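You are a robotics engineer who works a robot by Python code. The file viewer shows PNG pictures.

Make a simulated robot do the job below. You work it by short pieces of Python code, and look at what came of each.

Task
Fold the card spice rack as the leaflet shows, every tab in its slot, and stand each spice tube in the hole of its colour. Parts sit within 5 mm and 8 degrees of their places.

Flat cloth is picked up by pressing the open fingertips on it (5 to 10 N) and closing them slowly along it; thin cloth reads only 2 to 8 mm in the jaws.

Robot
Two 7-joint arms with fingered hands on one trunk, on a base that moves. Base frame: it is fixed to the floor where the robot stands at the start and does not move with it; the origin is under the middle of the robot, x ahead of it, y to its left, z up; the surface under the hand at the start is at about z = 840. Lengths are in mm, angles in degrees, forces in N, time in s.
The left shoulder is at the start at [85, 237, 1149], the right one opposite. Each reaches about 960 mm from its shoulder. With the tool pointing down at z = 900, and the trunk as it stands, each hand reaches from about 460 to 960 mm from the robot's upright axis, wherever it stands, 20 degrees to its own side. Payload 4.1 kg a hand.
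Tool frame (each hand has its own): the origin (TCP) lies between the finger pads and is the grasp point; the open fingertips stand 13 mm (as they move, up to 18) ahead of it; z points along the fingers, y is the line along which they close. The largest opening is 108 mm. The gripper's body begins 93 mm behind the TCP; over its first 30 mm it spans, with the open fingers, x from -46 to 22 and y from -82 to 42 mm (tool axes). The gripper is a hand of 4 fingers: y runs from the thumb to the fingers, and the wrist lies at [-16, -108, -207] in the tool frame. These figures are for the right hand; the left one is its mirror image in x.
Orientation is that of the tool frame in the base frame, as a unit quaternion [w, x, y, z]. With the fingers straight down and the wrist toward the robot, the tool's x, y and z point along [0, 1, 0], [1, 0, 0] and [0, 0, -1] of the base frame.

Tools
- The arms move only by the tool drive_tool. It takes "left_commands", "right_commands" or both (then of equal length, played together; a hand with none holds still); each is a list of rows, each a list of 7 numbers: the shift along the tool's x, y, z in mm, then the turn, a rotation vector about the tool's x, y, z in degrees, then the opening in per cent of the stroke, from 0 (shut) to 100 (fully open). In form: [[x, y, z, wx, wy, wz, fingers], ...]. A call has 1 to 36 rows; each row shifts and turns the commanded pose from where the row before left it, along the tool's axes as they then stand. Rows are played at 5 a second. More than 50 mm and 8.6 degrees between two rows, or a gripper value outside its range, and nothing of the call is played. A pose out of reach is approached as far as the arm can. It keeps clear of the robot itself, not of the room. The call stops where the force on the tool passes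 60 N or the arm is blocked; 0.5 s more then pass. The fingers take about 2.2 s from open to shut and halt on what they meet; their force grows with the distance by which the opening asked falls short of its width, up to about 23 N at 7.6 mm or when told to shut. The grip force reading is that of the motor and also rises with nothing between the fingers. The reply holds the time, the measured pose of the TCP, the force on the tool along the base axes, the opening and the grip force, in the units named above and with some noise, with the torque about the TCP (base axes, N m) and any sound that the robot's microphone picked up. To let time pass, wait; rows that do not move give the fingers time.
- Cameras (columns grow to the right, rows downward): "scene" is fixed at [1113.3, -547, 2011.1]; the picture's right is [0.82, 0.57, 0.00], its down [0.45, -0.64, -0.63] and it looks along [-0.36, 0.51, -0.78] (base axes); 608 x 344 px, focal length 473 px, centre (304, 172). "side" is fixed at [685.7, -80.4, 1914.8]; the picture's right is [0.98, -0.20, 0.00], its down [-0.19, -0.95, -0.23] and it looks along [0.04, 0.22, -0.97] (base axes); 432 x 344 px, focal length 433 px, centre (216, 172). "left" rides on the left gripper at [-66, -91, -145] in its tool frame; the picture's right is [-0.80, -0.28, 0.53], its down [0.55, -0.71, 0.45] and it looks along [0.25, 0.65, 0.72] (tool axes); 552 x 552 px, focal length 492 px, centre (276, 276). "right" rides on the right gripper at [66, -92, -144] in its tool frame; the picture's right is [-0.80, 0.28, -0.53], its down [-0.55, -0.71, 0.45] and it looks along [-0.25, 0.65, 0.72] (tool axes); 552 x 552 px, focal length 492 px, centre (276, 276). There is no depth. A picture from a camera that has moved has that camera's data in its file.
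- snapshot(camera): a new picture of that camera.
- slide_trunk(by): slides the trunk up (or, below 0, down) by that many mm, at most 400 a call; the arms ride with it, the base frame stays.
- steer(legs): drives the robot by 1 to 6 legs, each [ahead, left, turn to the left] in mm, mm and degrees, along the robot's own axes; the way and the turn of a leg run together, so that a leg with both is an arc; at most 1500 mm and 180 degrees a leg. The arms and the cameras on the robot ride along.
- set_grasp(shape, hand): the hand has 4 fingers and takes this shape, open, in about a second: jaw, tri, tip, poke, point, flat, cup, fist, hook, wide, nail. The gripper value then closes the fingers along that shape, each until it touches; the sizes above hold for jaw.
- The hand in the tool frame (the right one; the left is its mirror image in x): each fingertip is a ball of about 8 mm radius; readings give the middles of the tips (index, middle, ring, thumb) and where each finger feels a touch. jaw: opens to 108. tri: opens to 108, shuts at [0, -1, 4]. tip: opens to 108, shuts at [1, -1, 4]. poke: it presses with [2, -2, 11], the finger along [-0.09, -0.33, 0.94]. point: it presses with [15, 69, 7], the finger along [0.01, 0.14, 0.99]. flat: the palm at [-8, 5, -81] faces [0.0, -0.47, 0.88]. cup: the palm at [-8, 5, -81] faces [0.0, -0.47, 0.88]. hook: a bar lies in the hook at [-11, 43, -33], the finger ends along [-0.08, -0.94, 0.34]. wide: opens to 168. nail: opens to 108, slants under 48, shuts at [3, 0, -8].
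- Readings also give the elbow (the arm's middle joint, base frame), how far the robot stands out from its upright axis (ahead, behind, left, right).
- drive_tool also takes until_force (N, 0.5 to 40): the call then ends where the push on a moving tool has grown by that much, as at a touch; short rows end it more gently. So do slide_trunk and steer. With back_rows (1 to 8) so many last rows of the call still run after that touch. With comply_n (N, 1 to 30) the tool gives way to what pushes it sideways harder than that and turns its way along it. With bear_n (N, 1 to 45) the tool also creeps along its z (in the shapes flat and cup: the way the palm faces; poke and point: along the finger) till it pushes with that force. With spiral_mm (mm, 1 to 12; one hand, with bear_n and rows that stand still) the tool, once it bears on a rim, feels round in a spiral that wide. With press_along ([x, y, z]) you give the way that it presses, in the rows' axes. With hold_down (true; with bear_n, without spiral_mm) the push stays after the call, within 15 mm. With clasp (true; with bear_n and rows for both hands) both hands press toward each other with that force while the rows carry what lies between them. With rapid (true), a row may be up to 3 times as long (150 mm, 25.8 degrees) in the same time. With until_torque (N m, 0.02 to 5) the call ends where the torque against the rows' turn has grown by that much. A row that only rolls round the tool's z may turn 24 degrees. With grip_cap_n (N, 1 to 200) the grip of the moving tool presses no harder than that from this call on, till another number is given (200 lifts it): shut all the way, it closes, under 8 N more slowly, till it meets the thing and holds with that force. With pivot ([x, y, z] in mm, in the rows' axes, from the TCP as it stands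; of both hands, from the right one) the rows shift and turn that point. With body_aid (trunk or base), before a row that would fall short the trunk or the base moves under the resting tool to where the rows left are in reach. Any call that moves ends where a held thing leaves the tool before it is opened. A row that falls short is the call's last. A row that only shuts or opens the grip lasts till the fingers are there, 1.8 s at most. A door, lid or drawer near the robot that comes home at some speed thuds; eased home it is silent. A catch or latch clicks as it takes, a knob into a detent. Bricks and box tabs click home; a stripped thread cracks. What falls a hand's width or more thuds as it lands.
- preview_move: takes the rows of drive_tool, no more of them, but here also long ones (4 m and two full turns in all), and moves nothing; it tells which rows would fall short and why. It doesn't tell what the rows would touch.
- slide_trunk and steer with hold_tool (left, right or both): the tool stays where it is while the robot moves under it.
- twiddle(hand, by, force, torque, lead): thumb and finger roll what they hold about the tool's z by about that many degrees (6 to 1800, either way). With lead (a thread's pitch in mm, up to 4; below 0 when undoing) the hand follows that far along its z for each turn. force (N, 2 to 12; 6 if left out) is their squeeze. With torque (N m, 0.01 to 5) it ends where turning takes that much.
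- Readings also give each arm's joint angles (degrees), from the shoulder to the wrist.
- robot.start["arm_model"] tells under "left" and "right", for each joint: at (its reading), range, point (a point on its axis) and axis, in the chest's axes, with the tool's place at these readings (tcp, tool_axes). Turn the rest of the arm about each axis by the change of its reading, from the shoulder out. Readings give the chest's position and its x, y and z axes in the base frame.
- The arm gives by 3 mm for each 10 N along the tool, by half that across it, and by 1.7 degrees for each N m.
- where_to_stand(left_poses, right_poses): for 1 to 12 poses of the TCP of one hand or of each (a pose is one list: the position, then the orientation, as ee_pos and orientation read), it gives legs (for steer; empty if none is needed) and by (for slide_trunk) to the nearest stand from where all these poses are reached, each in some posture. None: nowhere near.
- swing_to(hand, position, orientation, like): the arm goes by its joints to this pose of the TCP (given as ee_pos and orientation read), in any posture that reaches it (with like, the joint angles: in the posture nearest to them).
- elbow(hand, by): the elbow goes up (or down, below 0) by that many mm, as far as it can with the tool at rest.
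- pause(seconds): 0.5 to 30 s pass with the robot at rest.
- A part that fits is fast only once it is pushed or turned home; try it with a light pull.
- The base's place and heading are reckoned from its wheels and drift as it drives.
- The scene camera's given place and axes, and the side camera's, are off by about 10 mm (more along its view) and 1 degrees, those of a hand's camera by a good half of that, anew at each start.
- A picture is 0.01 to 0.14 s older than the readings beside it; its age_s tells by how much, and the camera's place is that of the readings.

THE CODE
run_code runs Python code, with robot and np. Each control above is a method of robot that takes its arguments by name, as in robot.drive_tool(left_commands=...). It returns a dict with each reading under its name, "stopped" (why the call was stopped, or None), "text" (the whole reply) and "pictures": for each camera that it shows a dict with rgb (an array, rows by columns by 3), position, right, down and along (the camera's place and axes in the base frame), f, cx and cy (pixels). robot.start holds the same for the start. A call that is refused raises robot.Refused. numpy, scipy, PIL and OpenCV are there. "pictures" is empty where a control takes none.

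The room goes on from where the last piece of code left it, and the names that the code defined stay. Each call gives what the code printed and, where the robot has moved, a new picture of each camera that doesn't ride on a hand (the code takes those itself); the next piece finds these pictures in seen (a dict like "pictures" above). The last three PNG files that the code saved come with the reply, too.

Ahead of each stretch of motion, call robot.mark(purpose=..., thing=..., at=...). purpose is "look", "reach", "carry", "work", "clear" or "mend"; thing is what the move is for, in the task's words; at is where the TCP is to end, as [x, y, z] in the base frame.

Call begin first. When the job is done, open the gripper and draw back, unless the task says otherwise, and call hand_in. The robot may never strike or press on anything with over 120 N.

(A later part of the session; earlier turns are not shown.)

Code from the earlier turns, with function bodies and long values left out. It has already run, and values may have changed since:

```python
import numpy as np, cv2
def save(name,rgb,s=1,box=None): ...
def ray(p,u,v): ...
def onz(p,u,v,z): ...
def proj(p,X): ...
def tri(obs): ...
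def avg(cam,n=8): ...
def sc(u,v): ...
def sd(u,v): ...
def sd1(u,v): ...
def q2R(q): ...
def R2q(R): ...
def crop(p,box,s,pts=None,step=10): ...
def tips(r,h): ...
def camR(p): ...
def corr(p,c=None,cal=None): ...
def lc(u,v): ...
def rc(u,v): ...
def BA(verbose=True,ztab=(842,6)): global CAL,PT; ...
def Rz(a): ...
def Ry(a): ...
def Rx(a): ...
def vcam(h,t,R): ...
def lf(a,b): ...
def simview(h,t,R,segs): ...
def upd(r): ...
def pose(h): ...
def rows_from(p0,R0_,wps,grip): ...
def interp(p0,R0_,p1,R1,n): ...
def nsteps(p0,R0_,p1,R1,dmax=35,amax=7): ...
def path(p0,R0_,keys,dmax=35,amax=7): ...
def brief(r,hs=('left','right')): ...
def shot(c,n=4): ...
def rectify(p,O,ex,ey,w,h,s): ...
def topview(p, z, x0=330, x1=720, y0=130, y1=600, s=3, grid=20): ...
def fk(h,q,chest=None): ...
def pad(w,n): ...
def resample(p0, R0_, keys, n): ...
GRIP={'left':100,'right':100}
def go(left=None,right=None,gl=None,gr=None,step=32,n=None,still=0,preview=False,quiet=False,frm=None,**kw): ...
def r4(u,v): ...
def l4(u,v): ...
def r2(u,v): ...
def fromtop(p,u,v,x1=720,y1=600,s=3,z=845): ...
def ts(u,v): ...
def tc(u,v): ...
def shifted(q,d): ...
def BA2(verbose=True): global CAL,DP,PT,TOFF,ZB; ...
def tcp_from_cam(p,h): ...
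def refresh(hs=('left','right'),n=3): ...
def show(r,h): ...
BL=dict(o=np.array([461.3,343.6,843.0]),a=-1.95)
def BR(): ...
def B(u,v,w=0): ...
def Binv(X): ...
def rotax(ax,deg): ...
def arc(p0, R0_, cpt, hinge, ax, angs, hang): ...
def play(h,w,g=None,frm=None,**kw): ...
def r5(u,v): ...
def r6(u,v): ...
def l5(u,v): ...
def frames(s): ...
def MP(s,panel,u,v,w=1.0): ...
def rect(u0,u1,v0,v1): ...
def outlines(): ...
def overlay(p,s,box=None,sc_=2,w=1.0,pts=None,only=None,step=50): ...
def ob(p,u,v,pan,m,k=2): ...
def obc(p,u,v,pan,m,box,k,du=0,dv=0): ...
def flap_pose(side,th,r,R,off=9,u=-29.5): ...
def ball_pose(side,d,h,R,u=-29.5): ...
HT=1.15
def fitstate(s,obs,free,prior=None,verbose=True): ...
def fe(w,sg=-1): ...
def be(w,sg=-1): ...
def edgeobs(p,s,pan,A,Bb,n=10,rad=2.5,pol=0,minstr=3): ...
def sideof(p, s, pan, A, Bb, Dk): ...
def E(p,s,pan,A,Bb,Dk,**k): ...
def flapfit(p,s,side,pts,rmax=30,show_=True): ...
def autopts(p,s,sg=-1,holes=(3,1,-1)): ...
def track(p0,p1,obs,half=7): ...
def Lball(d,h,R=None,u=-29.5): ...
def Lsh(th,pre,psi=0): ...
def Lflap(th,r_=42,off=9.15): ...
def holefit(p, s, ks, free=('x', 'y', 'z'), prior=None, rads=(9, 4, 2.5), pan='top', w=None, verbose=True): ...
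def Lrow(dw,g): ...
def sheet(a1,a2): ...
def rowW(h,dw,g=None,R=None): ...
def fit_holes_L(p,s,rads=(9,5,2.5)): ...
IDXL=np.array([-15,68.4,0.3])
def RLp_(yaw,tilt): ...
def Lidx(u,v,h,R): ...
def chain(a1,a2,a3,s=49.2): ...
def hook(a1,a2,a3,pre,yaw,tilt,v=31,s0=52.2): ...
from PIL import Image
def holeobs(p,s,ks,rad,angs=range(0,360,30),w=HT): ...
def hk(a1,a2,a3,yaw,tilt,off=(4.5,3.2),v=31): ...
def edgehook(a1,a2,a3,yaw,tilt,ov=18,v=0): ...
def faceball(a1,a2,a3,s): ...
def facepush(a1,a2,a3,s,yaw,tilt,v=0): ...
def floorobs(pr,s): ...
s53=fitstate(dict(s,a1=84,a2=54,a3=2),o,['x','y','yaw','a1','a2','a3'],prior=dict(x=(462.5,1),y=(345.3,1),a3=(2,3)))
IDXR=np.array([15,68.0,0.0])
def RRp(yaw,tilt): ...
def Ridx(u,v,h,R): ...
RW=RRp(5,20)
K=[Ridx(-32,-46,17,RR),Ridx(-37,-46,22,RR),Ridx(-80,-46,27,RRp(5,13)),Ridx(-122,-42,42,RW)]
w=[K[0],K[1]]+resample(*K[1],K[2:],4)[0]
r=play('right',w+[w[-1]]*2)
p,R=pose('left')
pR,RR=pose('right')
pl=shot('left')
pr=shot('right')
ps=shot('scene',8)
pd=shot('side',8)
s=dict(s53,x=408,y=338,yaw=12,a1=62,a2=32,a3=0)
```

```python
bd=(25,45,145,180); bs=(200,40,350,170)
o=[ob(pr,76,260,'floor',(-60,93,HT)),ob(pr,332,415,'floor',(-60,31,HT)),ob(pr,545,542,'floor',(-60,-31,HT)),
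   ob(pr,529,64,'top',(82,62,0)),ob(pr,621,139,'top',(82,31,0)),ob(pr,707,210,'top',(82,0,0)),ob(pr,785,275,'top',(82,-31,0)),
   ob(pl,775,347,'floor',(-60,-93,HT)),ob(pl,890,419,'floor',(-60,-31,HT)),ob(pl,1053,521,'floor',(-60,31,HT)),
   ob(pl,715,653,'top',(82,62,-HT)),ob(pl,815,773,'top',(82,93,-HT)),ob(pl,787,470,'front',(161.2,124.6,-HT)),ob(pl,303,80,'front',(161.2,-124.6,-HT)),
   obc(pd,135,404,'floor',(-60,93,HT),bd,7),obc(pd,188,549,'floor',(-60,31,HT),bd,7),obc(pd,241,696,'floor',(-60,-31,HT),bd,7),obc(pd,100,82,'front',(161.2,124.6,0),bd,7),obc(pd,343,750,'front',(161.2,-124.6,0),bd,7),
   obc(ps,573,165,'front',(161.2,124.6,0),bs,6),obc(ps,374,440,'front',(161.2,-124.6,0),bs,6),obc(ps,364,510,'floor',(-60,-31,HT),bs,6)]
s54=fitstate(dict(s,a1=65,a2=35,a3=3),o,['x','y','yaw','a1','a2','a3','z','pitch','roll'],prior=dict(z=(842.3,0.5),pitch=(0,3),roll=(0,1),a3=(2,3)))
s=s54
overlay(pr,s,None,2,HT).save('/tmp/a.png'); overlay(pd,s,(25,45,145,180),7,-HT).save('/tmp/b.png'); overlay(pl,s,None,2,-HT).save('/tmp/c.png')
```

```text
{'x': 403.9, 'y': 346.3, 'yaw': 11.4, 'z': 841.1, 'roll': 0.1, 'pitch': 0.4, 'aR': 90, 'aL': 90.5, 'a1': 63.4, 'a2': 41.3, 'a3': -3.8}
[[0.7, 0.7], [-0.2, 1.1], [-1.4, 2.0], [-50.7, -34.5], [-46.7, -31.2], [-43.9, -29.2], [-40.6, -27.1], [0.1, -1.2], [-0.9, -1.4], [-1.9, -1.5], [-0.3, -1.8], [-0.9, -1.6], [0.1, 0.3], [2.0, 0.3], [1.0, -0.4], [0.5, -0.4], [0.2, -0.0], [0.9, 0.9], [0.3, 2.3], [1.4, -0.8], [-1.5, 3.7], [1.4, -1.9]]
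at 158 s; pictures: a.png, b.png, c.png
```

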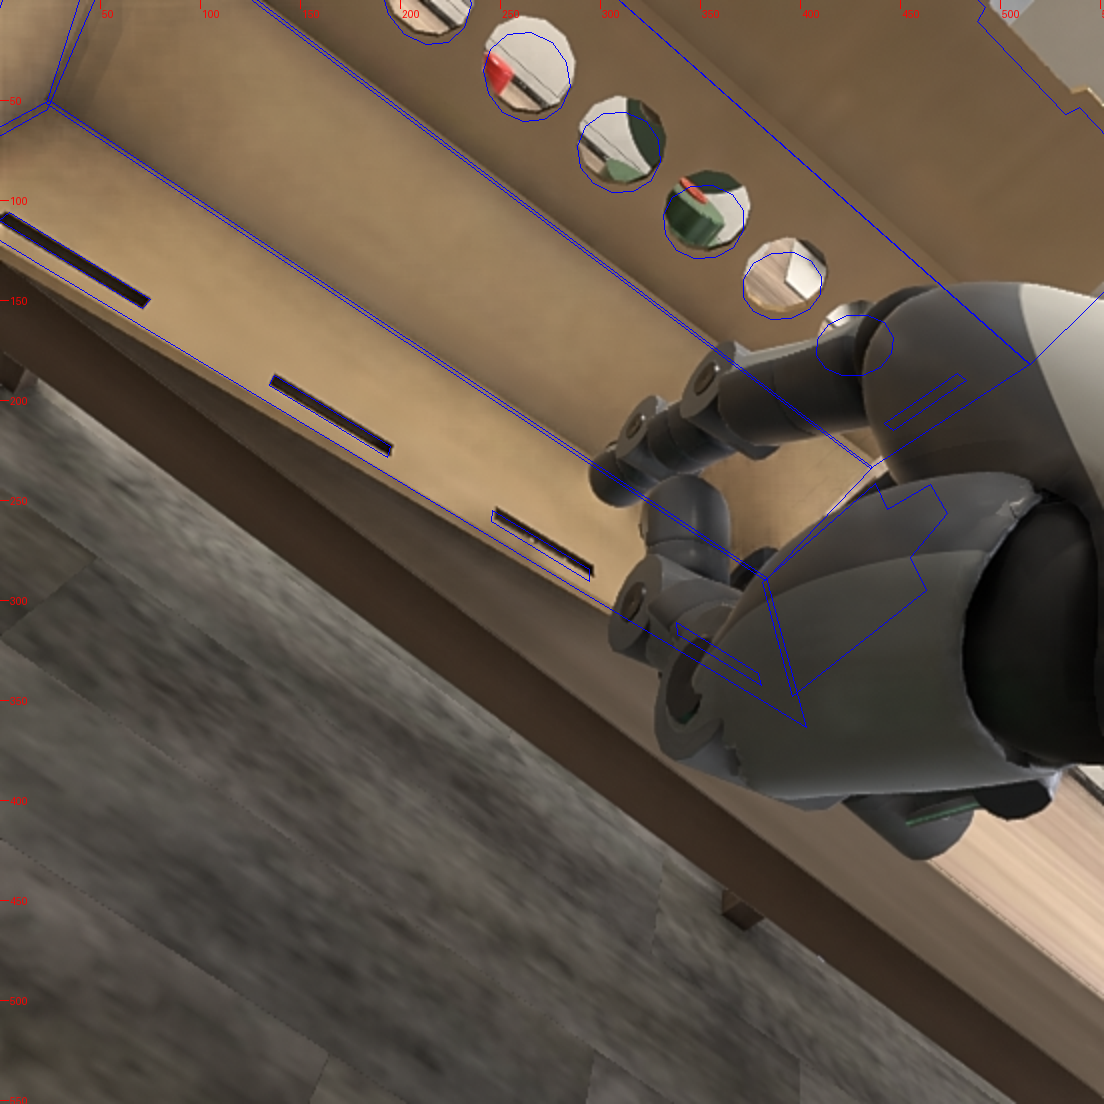

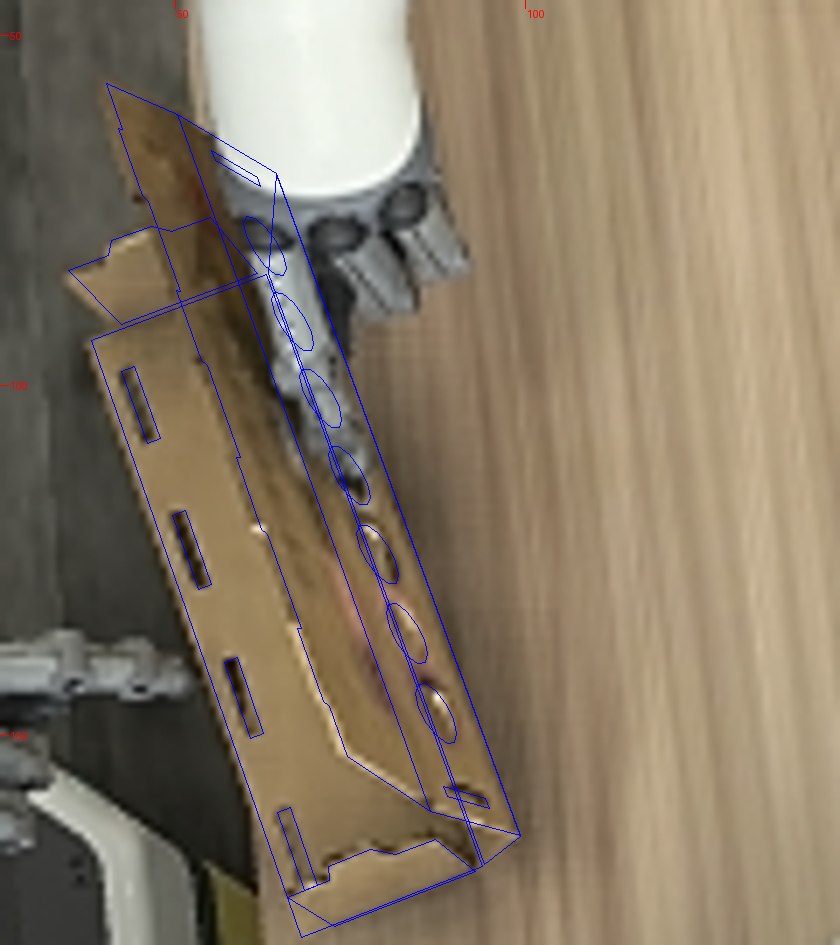

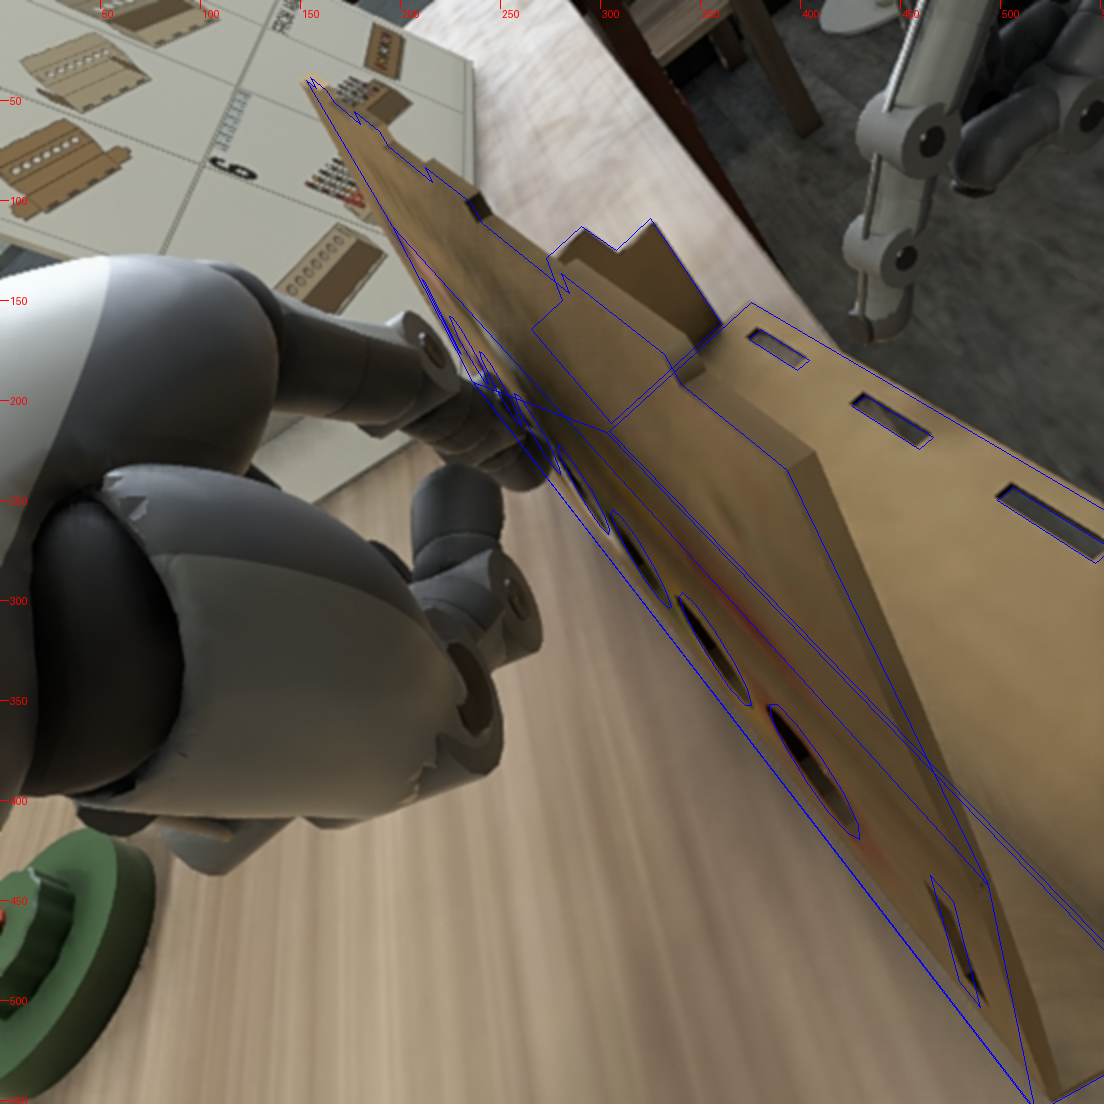

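```python
pR,RR=pose('right')
cl,cr=corr(pl),corr(pr)
def T(a,b):
    X=tri([(cl,*a),(cr,*b)]) 
    return X
try:
    for nm,a,b in [('thumb IP disc',(545,58),(317,301)),('idx DIP disc',(452,129),(318,213)),('idx PIP disc',(466,71),(353,188)),('thumb tip',(487,84),(343,257))]:
        X=T(a,b); X=X[0] if isinstance(X,tuple) else X
        print(nm,(RR.T@(X-pR)).round(0))
except Exception as e: print(e)
cd=corr(pd); cs=corr(ps)
print([onz(cd,u,v,840).round(0) for u,v in[(25+193/7,45+30/7),(25+262/7,45+940/7)]])
crop(pd,(0,100,90,200),9).save('/tmp/a.png'); crop(ps,(195,60,285,130),12,pts=[pR+RR@np.array(x,float) for x in[(15,68,0),(15,48,-95),(15,40,-110),(11,34,-29)]]).save('/tmp/b.png')
```

```text
thumb IP disc [ 16.  10. -28.]
idx DIP disc [ 22.  64. -16.]
idx PIP disc [ 22.  55. -42.]
thumb tip [ 10.  38. -26.]
[array([364., 576., 840.]), array([347., 212., 840.])]
at 158 s; pictures: a.png, b.png
```

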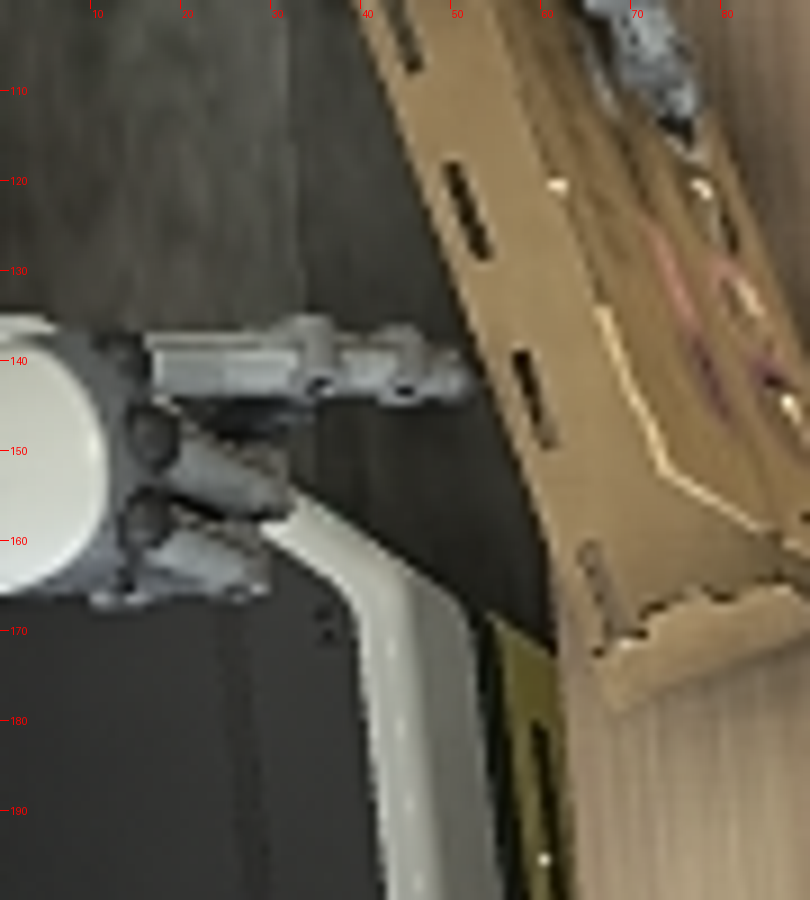

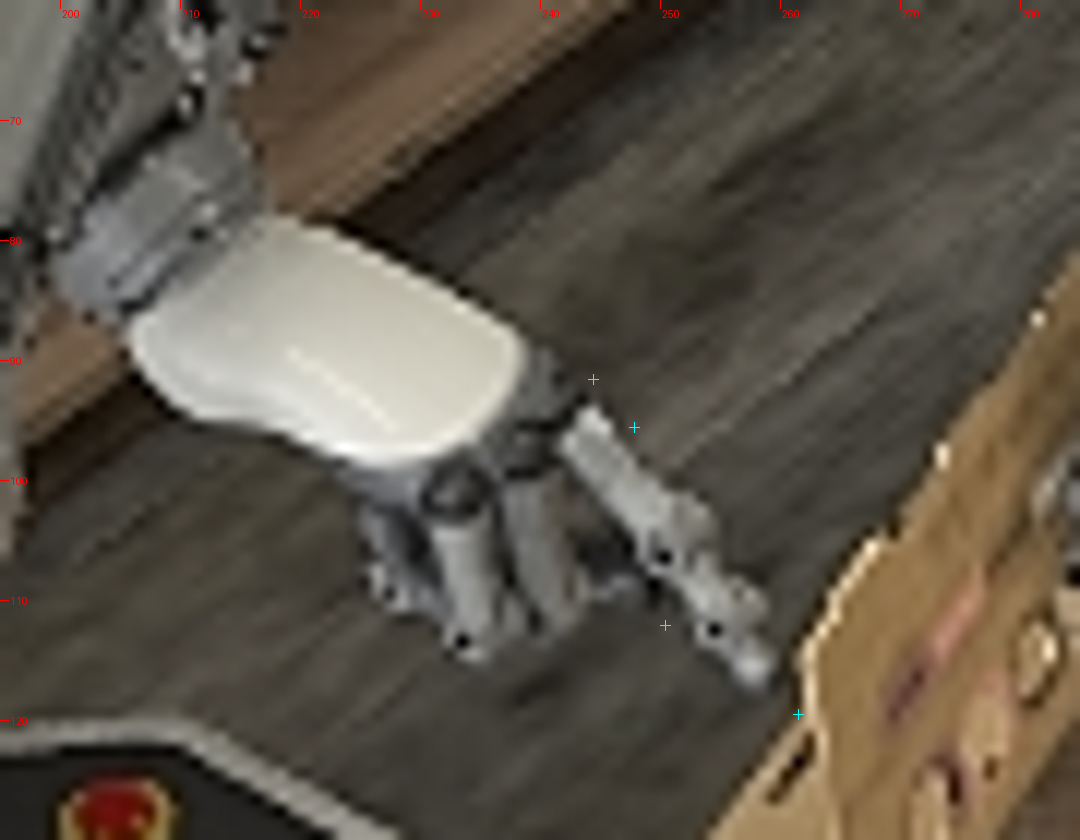

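```python
o[3:7]=[ob(pr,529,64,'top',(82,31,0)),ob(pr,621,139,'top',(82,0,0)),ob(pr,707,210,'top',(82,-31,0)),ob(pr,785,275,'top',(82,-62,0))]
s54=fitstate(s54,o,['x','y','yaw','a1','a2','a3','z'],prior=dict(z=(842,0.5),a3=(1,3)))
s54.update(pitch=0,roll=0)
BL['o']=np.array([s54['x'],s54['y'],841.1]); BL['a']=s54['yaw']
refresh(); p,R=pose('left'); pR,RR=pose('right'); print('L',Binv(p+R@IDXL).round(1),'R',Binv(pR+RR@IDXR).round(1))
RH2=RRp(0,27); DU=38
KR=[Ridx(-62,-17,26,RRp(-2,25)),Ridx(-46,-15,13,RH2)]
c=faceball(s54['a1'],s54['a2'],0,-7); print(c)
KL=[Lidx(c[0]+DU+5,-15.5,c[1],RLp_(-90,16))]
print(B(-46,-15,0).round(1))
go(left=KL,right=KR,preview=True,step=20)
# the whole later way, in the shifted frame
def sh(k): return (k[0]+BR()@np.array([DU,0,0.]),k[1])
WL=[sh(facepush(a1,a2,0,-7,-90,16,-15.5)) for a1,a2 in[(78,44),(90,50),(90,62),(90,74)]]
WR=[sh(Ridx(-46,-15,7,RH2))]*4
n=4
wl=resample(p,R,KL,n)[0]+resample(*KL[0],WL,10)[0]; wr=resample(pR,RR,KR,n)[0]+[sh(Ridx(-46-k,-15,7,RH2)) for k in(38,19,0)]+[WR[0]]*7
print(robot.preview_move(left_commands=rows_from(p,R,wl,100),right_commands=rows_from(pR,RR,wr,100))['text'])
wr2=wr[:7]+resample(*WR[0],[sh(Ridx(-50,-15,13,RH2)),sh(Ridx(-124,-20,30,RRp(-5,24))),sh(Ridx(-124,-20,66,RRp(-5,22))),sh(Ridx(-95,-15,68,RRp(0,22))),sh(Ridx(-92,-15,30,RRp(0,22))),sh(Ridx(-68,-15,15,RRp(0,22)))],14)[0]
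print(robot.preview_move(right_commands=rows_from(pR,RR,wr2,100))['text'])
```

```text
{'x': 403.8, 'y': 347.7, 'yaw': 11.7, 'z': 841.4, 'roll': 0.1, 'pitch': 0.4, 'aR': 90, 'aL': 90.5, 'a1': 65.3, 'a2': 35.3, 'a3': 2.8}
[[-1.7, -0.9], [-1.7, -0.5], [-2.6, 0.3], [-1.2, 1.7], [-1.2, 1.9], [-1.9, 1.1], [-1.7, 0.7], [-0.2, -0.3], [-0.5, -0.7], [-0.4, -1.0], [-1.1, -0.8], [-0.7, -0.0], [-0.2, -2.2], [-1.9, 0.1], [0.4, -1.0], [0.1, -1.1], [0.1, -0.9], [0.1, -0.7], [0.8, 0.3], [1.8, -2.0], [-0.2, 2.6], [1.8, -2.4]]
L [21.6 -6.  90.4] R [-70.8 -28.3  36.7]
[ 19.75260741 100.81764135]
[361.8 323.6 841.1]
every row is in reach
left fingertips at the last pose, as now bent (base frame): [[467.0, 347.0, 944.0], [474.0, 439.0, 982.0], [488.0, 446.0, 989.0], [462.0, 386.0, 963.0]]
right fingertips at the last pose, as now bent (base frame): [[359.0, 322.0, 851.0], [272.0, 278.0, 872.0], [269.0, 261.0, 877.0], [318.0, 310.0, 862.0]]
every row is in reach
left fingertips at the last pose, as now bent (base frame): [[395.0, 332.0, 917.0], [402.0, 424.0, 955.0], [416.0, 431.0, 961.0], [390.0, 371.0, 936.0]]
right fingertips at the last pose, as now bent (base frame): [[396.0, 330.0, 845.0], [309.0, 286.0, 866.0], [306.0, 269.0, 871.0], [355.0, 318.0, 856.0]]
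every row is in reach
right fingertips at the last pose, as now bent (base frame): [[375.0, 325.0, 854.0], [290.0, 282.0, 882.0], [288.0, 265.0, 888.0], [335.0, 314.0, 868.0]]
at 158 s; pictures: scene, side
```

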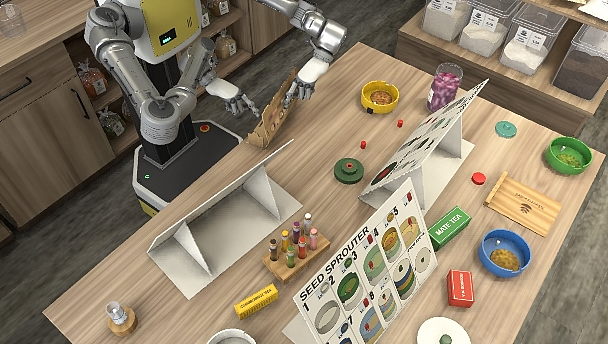

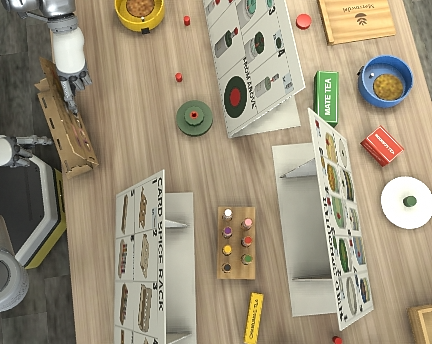

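```python
robot.mark(purpose='mend',thing='card spice rack (push it back from the table edge)',at=[float(x) for x in KR[-1][0].round(0)])
r=go(left=KL,right=KR,step=18)
refresh(); p,R=pose('left'); pR,RR=pose('right'); print('L',Binv(p+R@IDXL).round(1),'R',Binv(pR+RR@IDXR).round(1),(pR+RR@IDXR).round(1))
pl=shot('left'); pr=shot('right')
c=Image.new('RGB',(1104,552)); c.paste(overlay(pl,s54,None,1,-HT),(0,0)); c.paste(overlay(pr,s54,None,1,HT,pts=[B(-46,-15,HT)]),(552,0)); c.save('/tmp/c.png')
```

```text
t 160.3 stopped None
  left [467.8, 413.2, 926.1] [0.14, 0.985, 0.099, 0.016] F [0.5, -0.8, -0.2] w 103.6 g 0.0 elb [194.3, 759.3, 952.7]
  right [304.8, 298.3, 821.1] [0.147, 0.613, 0.755, 0.18] F [0.4, 0.7, 1.0] w 0.1 g 0.2 elb [300.3, 130.0, 1217.2]
  err left [-1.9  0.5  2.7] [-0.2 -0.3 -0.2] tips [-15.0, 67.1, -0.6] [-10.6, 33.9, -29.8] j [45.4, 36.9, -25.7, 107.0, 83.1, -72.9, -22.7]
  err right [-0.7  1.6 -2.1] [-0.1  0.1  0.1] tips [14.3, 66.5, 0.2] [10.7, 33.8, -28.8] j [100.9, 20.5, -120.7, 136.7, -163.8, 100.2, -36.0]
L [ 60.3 -15.2 103.1] R [-45.8 -12.   11.1] [361.4 326.7 852.2]
at 160 s; pictures: scene, side, c.png
```

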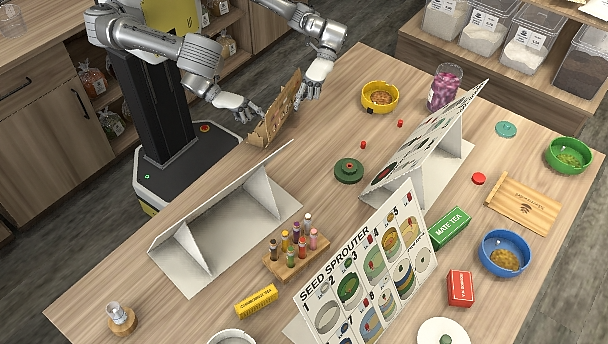

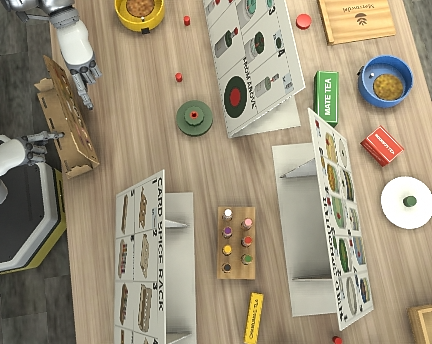

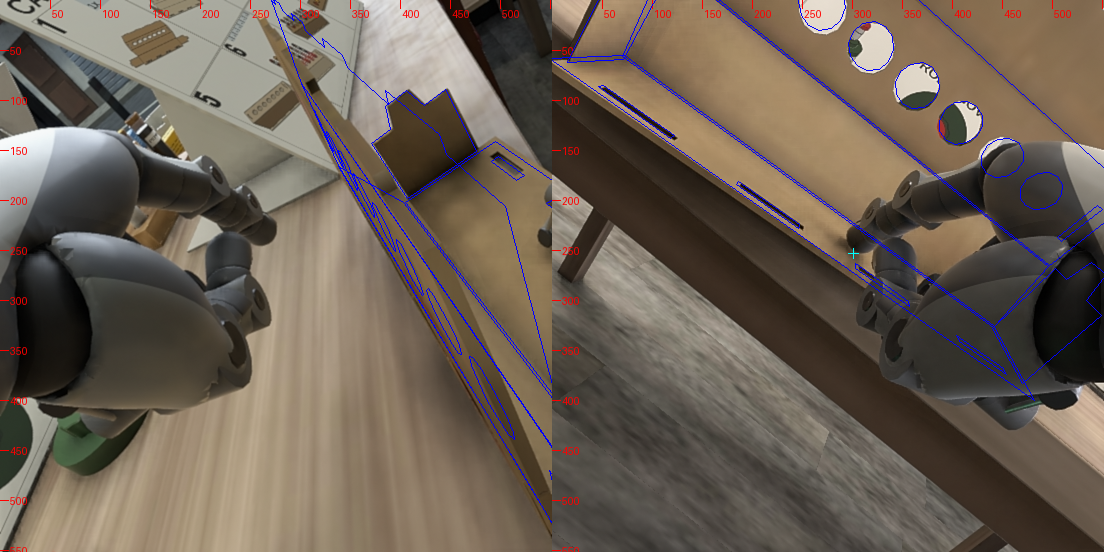

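```python
ps=shot('scene',8); pd=shot('side',8)
overlay(pl,s54,(240,0,552,552),2,-HT).save('/tmp/a.png'); overlay(pd,s54,(25,45,145,180),7,-HT).save('/tmp/b.png'); overlay(pr,s54,(0,0,400,330),3,HT).save('/tmp/c.png')
```

```text
at 160 s; pictures: a.png, b.png, c.png
```

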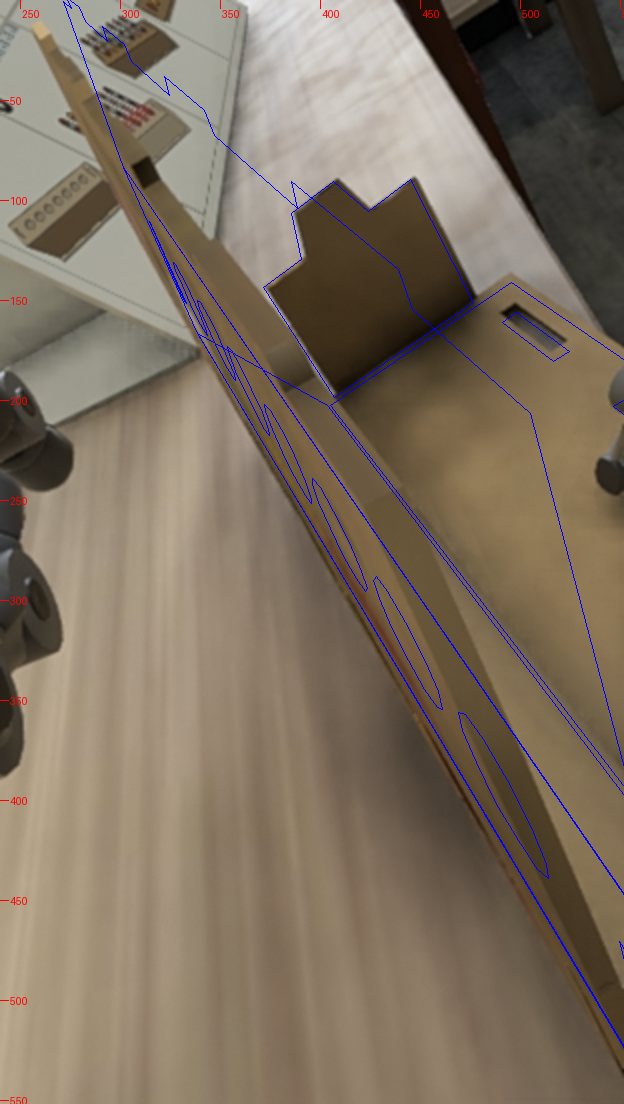

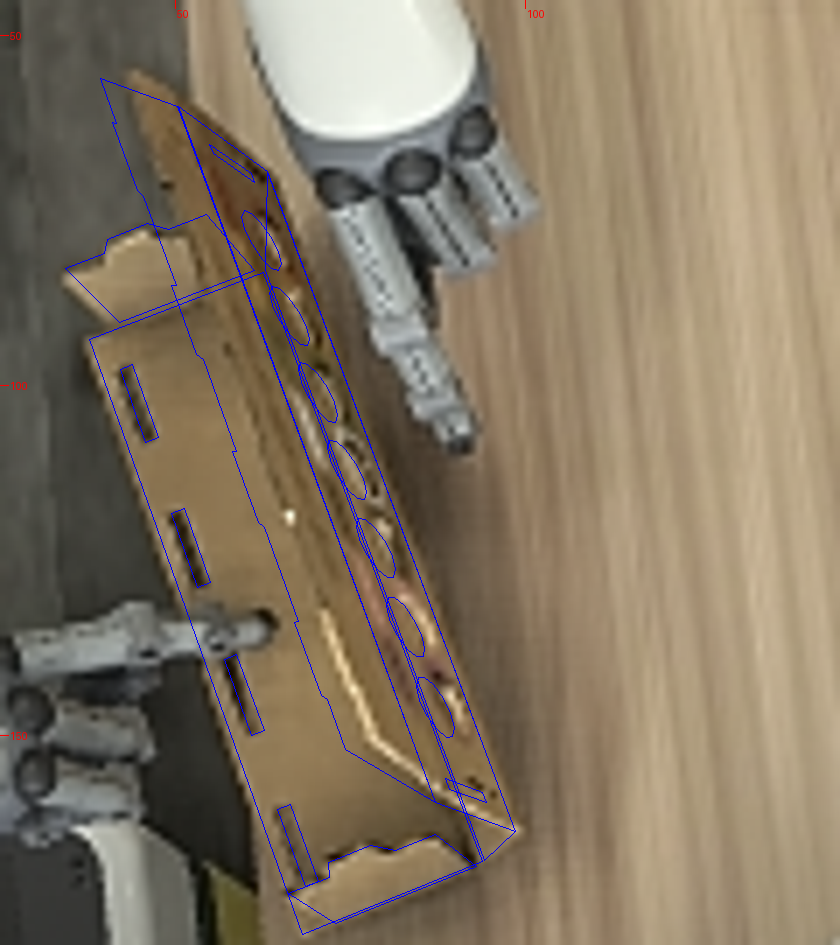

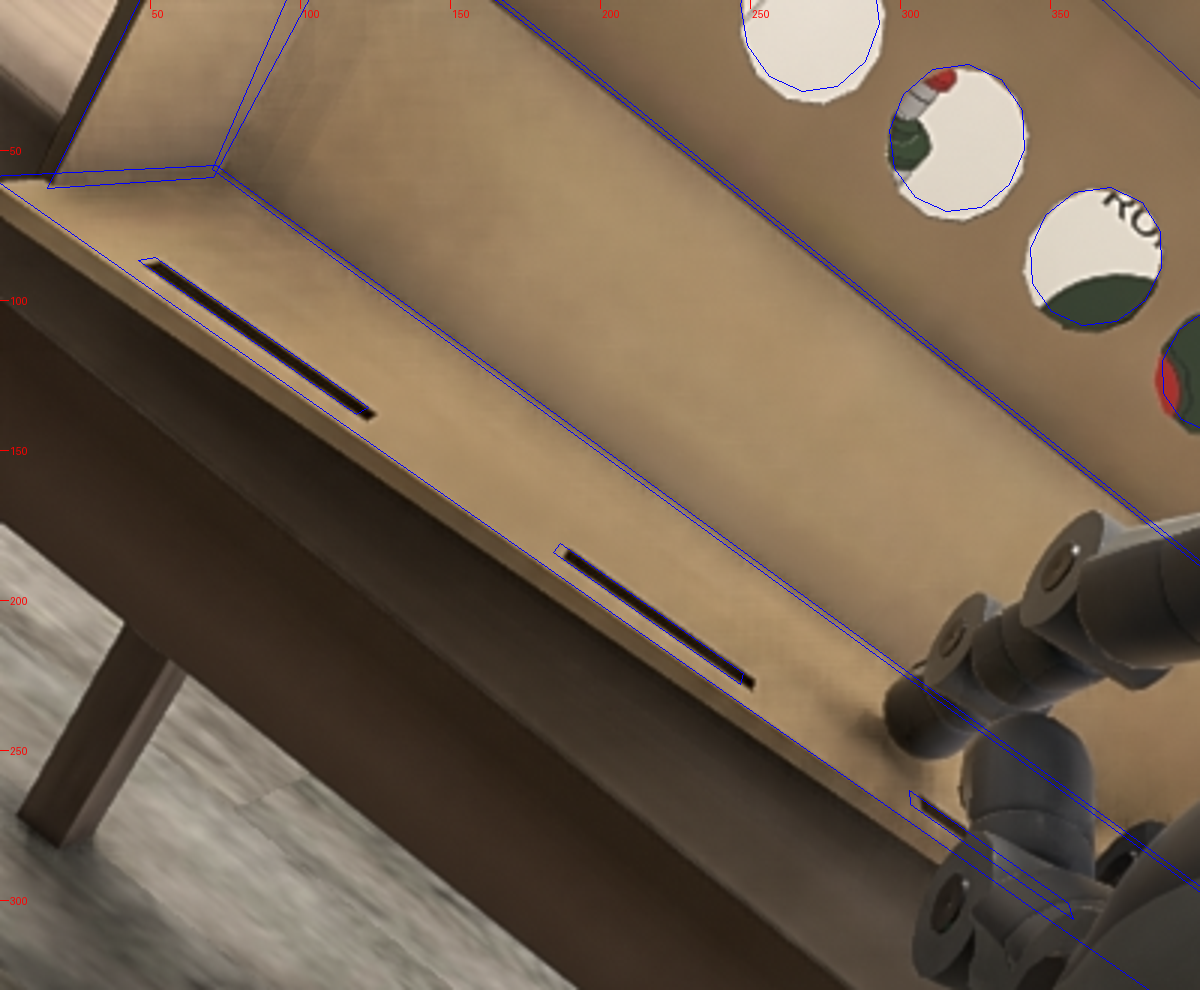

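```python
pR,RR=pose('right'); dn=[float(x) for x in RR.T@np.array([0,0,-1.])]
robot.mark(purpose='mend',thing='card spice rack (push it back from the table edge)',at=[float(x) for x in (pR+BR()@np.array([DU,0,-4.])).round(0)])
Z=[0,0,0,0,0,0,GRIP['right']]
rows=[rowW('right',(0,-1.5,-2.5)),Z,Z]+[rowW('right',(d,-0.4,0)) for d in(6,10,12,10)]+[Z]
r=upd(robot.drive_tool(right_commands=rows,bear_n=4,press_along=dn)); show(r,'right'); show(r,'left')
refresh(); p,R=pose('left'); pR,RR=pose('right'); print('L',Binv(p+R@IDXL).round(1),'R',Binv(pR+RR@IDXR).round(1),(pR+RR@IDXR).round(1))
pl=shot('left'); pr=shot('right'); ps=shot('scene',8); pd=shot('side',8)
o_=B(DU,-2,0); s=dict(s54,x=o_[0],y=o_[1],a1=64,a2=33,a3=2,roll=0,pitch=0)
overlay(pl,s,(200,0,552,552),2,-HT).save('/tmp/a.png'); overlay(pd,s,(25,45,145,180),7,-HT).save('/tmp/b.png'); overlay(pr,s,(0,0,400,330),3,HT).save('/tmp/c.png')
```

```text
right stopped None {'ee_pos': [342.6, 303.1, 816.5], 'orientation': [0.149, 0.612, 0.754, 0.183], 'ft_force': [-2.2, -0.4, 3.8], 'wrist_torque': [0.1, -0.3, 0.01], 'width': 0.1, 'grip_force': 0.0, 'fingertips': [[14.6, 68.2, -0.2], [-11.6, -7.4, -60.9], [-27.0, -11.0, -68.3], [10.7, 33.8, -28.8]], 'touch': [[15.1, 66.1, 5.2], None, None, None]}
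left stopped None {'ee_pos': [467.6, 413.2, 926.1], 'orientation': [0.14, 0.985, 0.099, 0.016], 'ft_force': [1.3, -0.3, 0.2], 'wrist_torque': [0.02, 0.0, 0.04], 'width': 103.6, 'grip_force': 0.0, 'fingertips': [[-15.0, 67.1, -0.6], [10.6, -7.4, -61.1], [27.5, -10.1, -67.9], [-10.6, 33.9, -29.8]]}
L [ 60.2 -15.2 103.2] R [ -8.7 -15.3   6.6] [398.4 330.9 847.7]
at 162 s; pictures: scene, side, a.png, b.png, c.png
```

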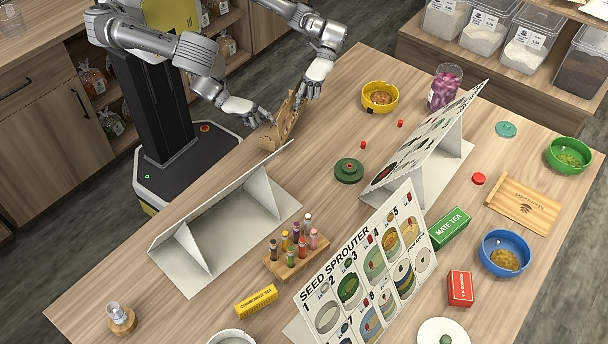

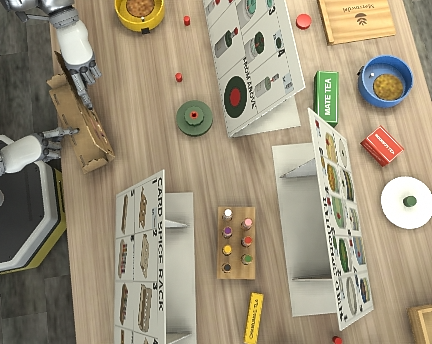

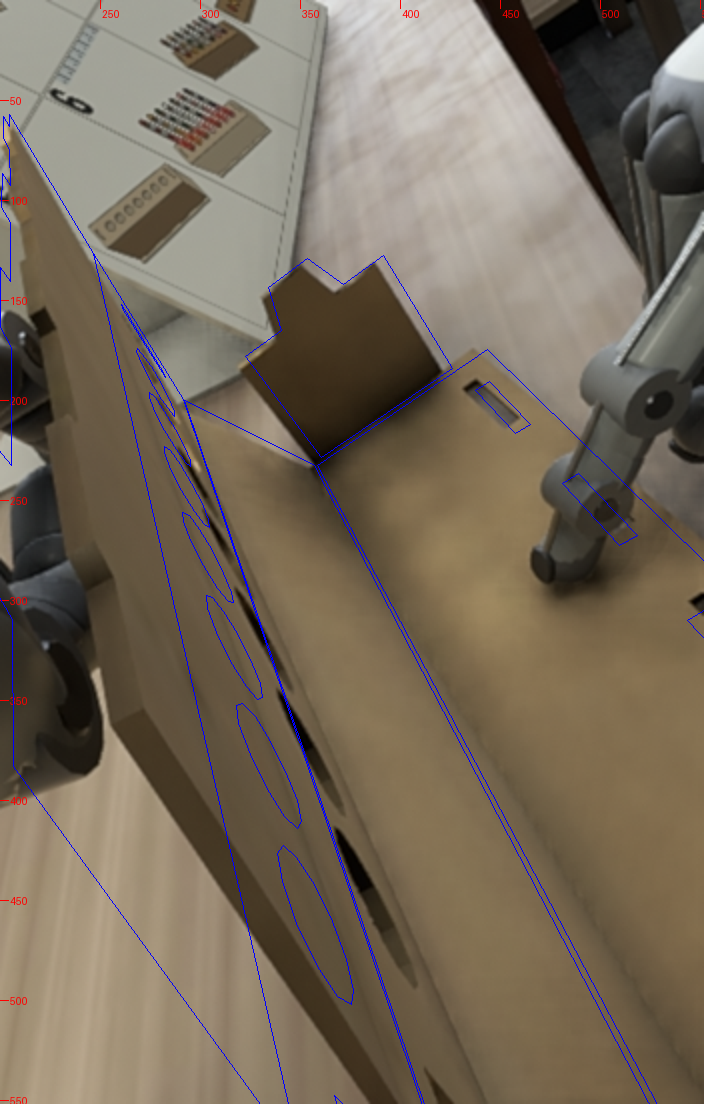

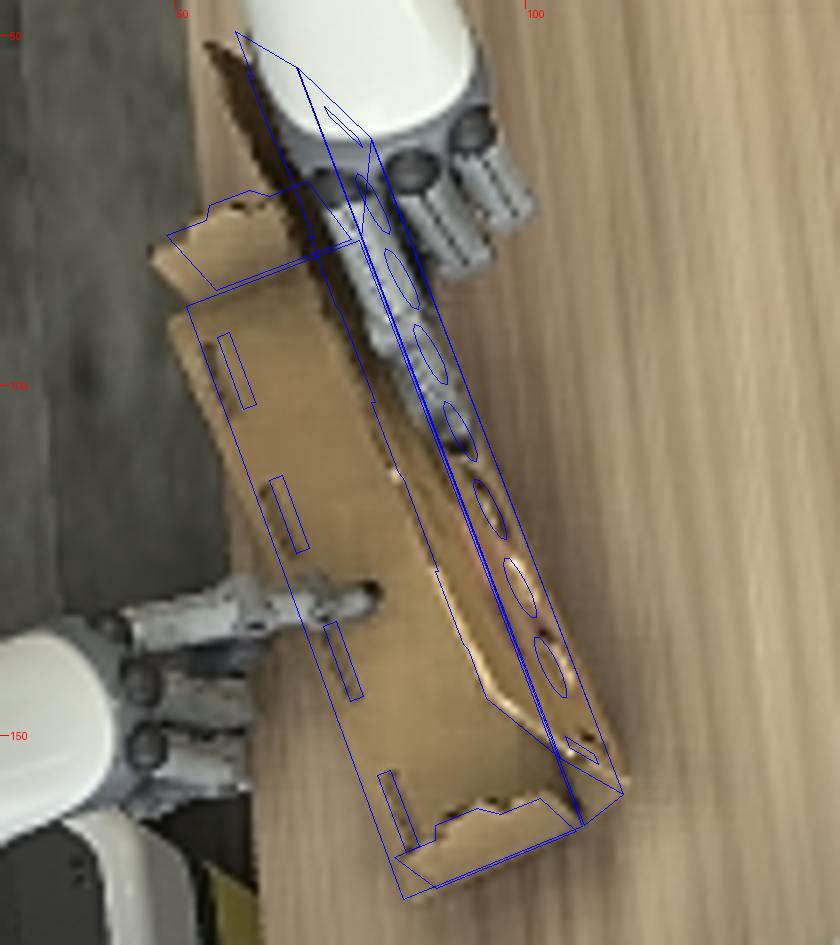

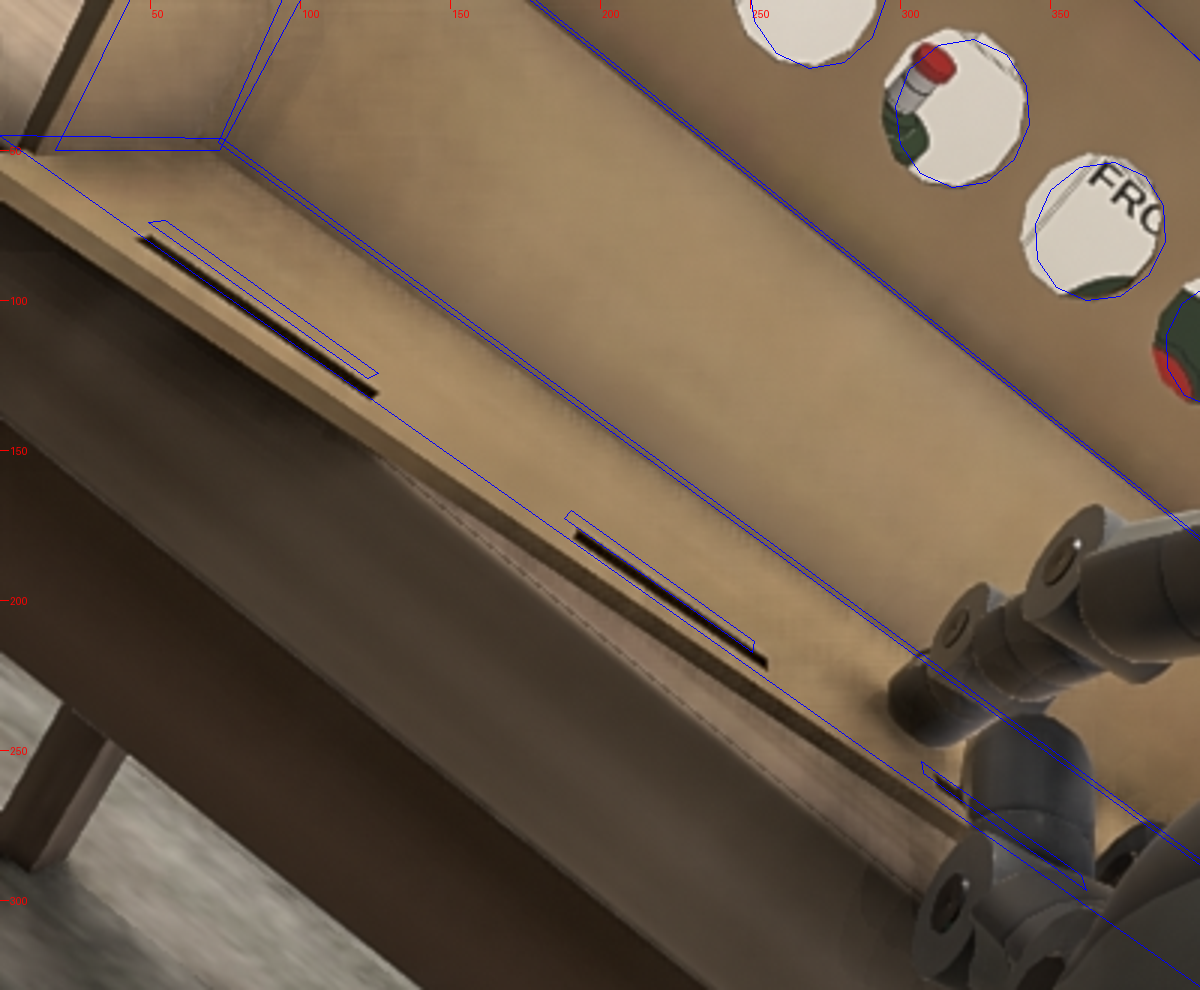

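```python
bd=(25,45,145,180); b3=(0,0,400,330); bl=(200,0,552,552)
o=[obc(pr,258,317,'floor',(-60,93,HT),b3,3),obc(pr,671,599,'floor',(-60,31,HT),b3,3),obc(pr,955,108,'top',(82,0,0),b3,3),obc(pr,1090,226,'top',(82,-31,0),b3,3),
   obc(pl,492,404,'floor',(-60,-93,HT),bl,2),obc(pl,473,348,'floor',(-69.2,-125,HT),bl,2),obc(pl,113,728,'front',(161.2,124.6,0),bl,2),obc(pl,376,907,'top',(82,93,0),bl,2),obc(pl,312,752,'top',(82,62,0),bl,2),
   obc(pd,168,320,'floor',(-69.2,125,HT),bd,7),obc(pd,412,903,'floor',(-69.2,-125,HT),bd,7),obc(pd,345,663,'floor',(-60,-31,HT),bd,7),obc(pd,206,44,'front',(161.2,124.6,0),bd,7),obc(pd,489,697,'front',(161.2,-124.6,0),bd,7),obc(pd,628,783,'top',(52,-135,0),bd,7)]
s55=fitstate(dict(s,yaw=14),o,['x','y','yaw','a1','a2','a3','z'],prior=dict(z=(841.5,0.5),a3=(2,2)))
BL['o']=np.array([s55['x'],s55['y'],841.1]); BL['a']=s55['yaw']
p,R=pose('left'); pR,RR=pose('right'); print('L',Binv(p+R@IDXL).round(1),'R',Binv(pR+RR@IDXR).round(1), faceball(s55['a1'],s55['a2'],s55['a3'],-4))
print('thumb IP',(pR+RR@np.array([11,10,-28.])).round(1))
s=s55
overlay(pl,s,(300,100,500,260),6,HT).save('/tmp/a.png'); overlay(pr,s,(0,0,140,110),8,HT).save('/tmp/c.png')
```

```text
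{'x': 438.0, 'y': 354.5, 'yaw': 14.8, 'z': 841.3, 'roll': 0, 'pitch': 0, 'aR': 90, 'aL': 90.5, 'a1': 64.1, 'a2': 32.5, 'a3': 0.5}
[[-0.9, -0.5], [-1.1, -0.0], [45.0, 38.4], [42.9, 36.2], [-0.1, -0.2], [-0.0, 0.9], [-0.1, -1.7], [0.3, 1.3], [-0.7, 0.9], [-1.7, -0.3], [0.3, -1.2], [-1.6, 0.4], [0.4, -2.1], [2.4, -2.9], [-0.0, 0.1]]
L [ 24.5 -16.2 103.2] R [-44.4 -12.6   6.6] [ 24.13237027 103.32681948]
thumb IP [336.2 313.7 846. ]
at 162 s; pictures: a.png, c.png
```

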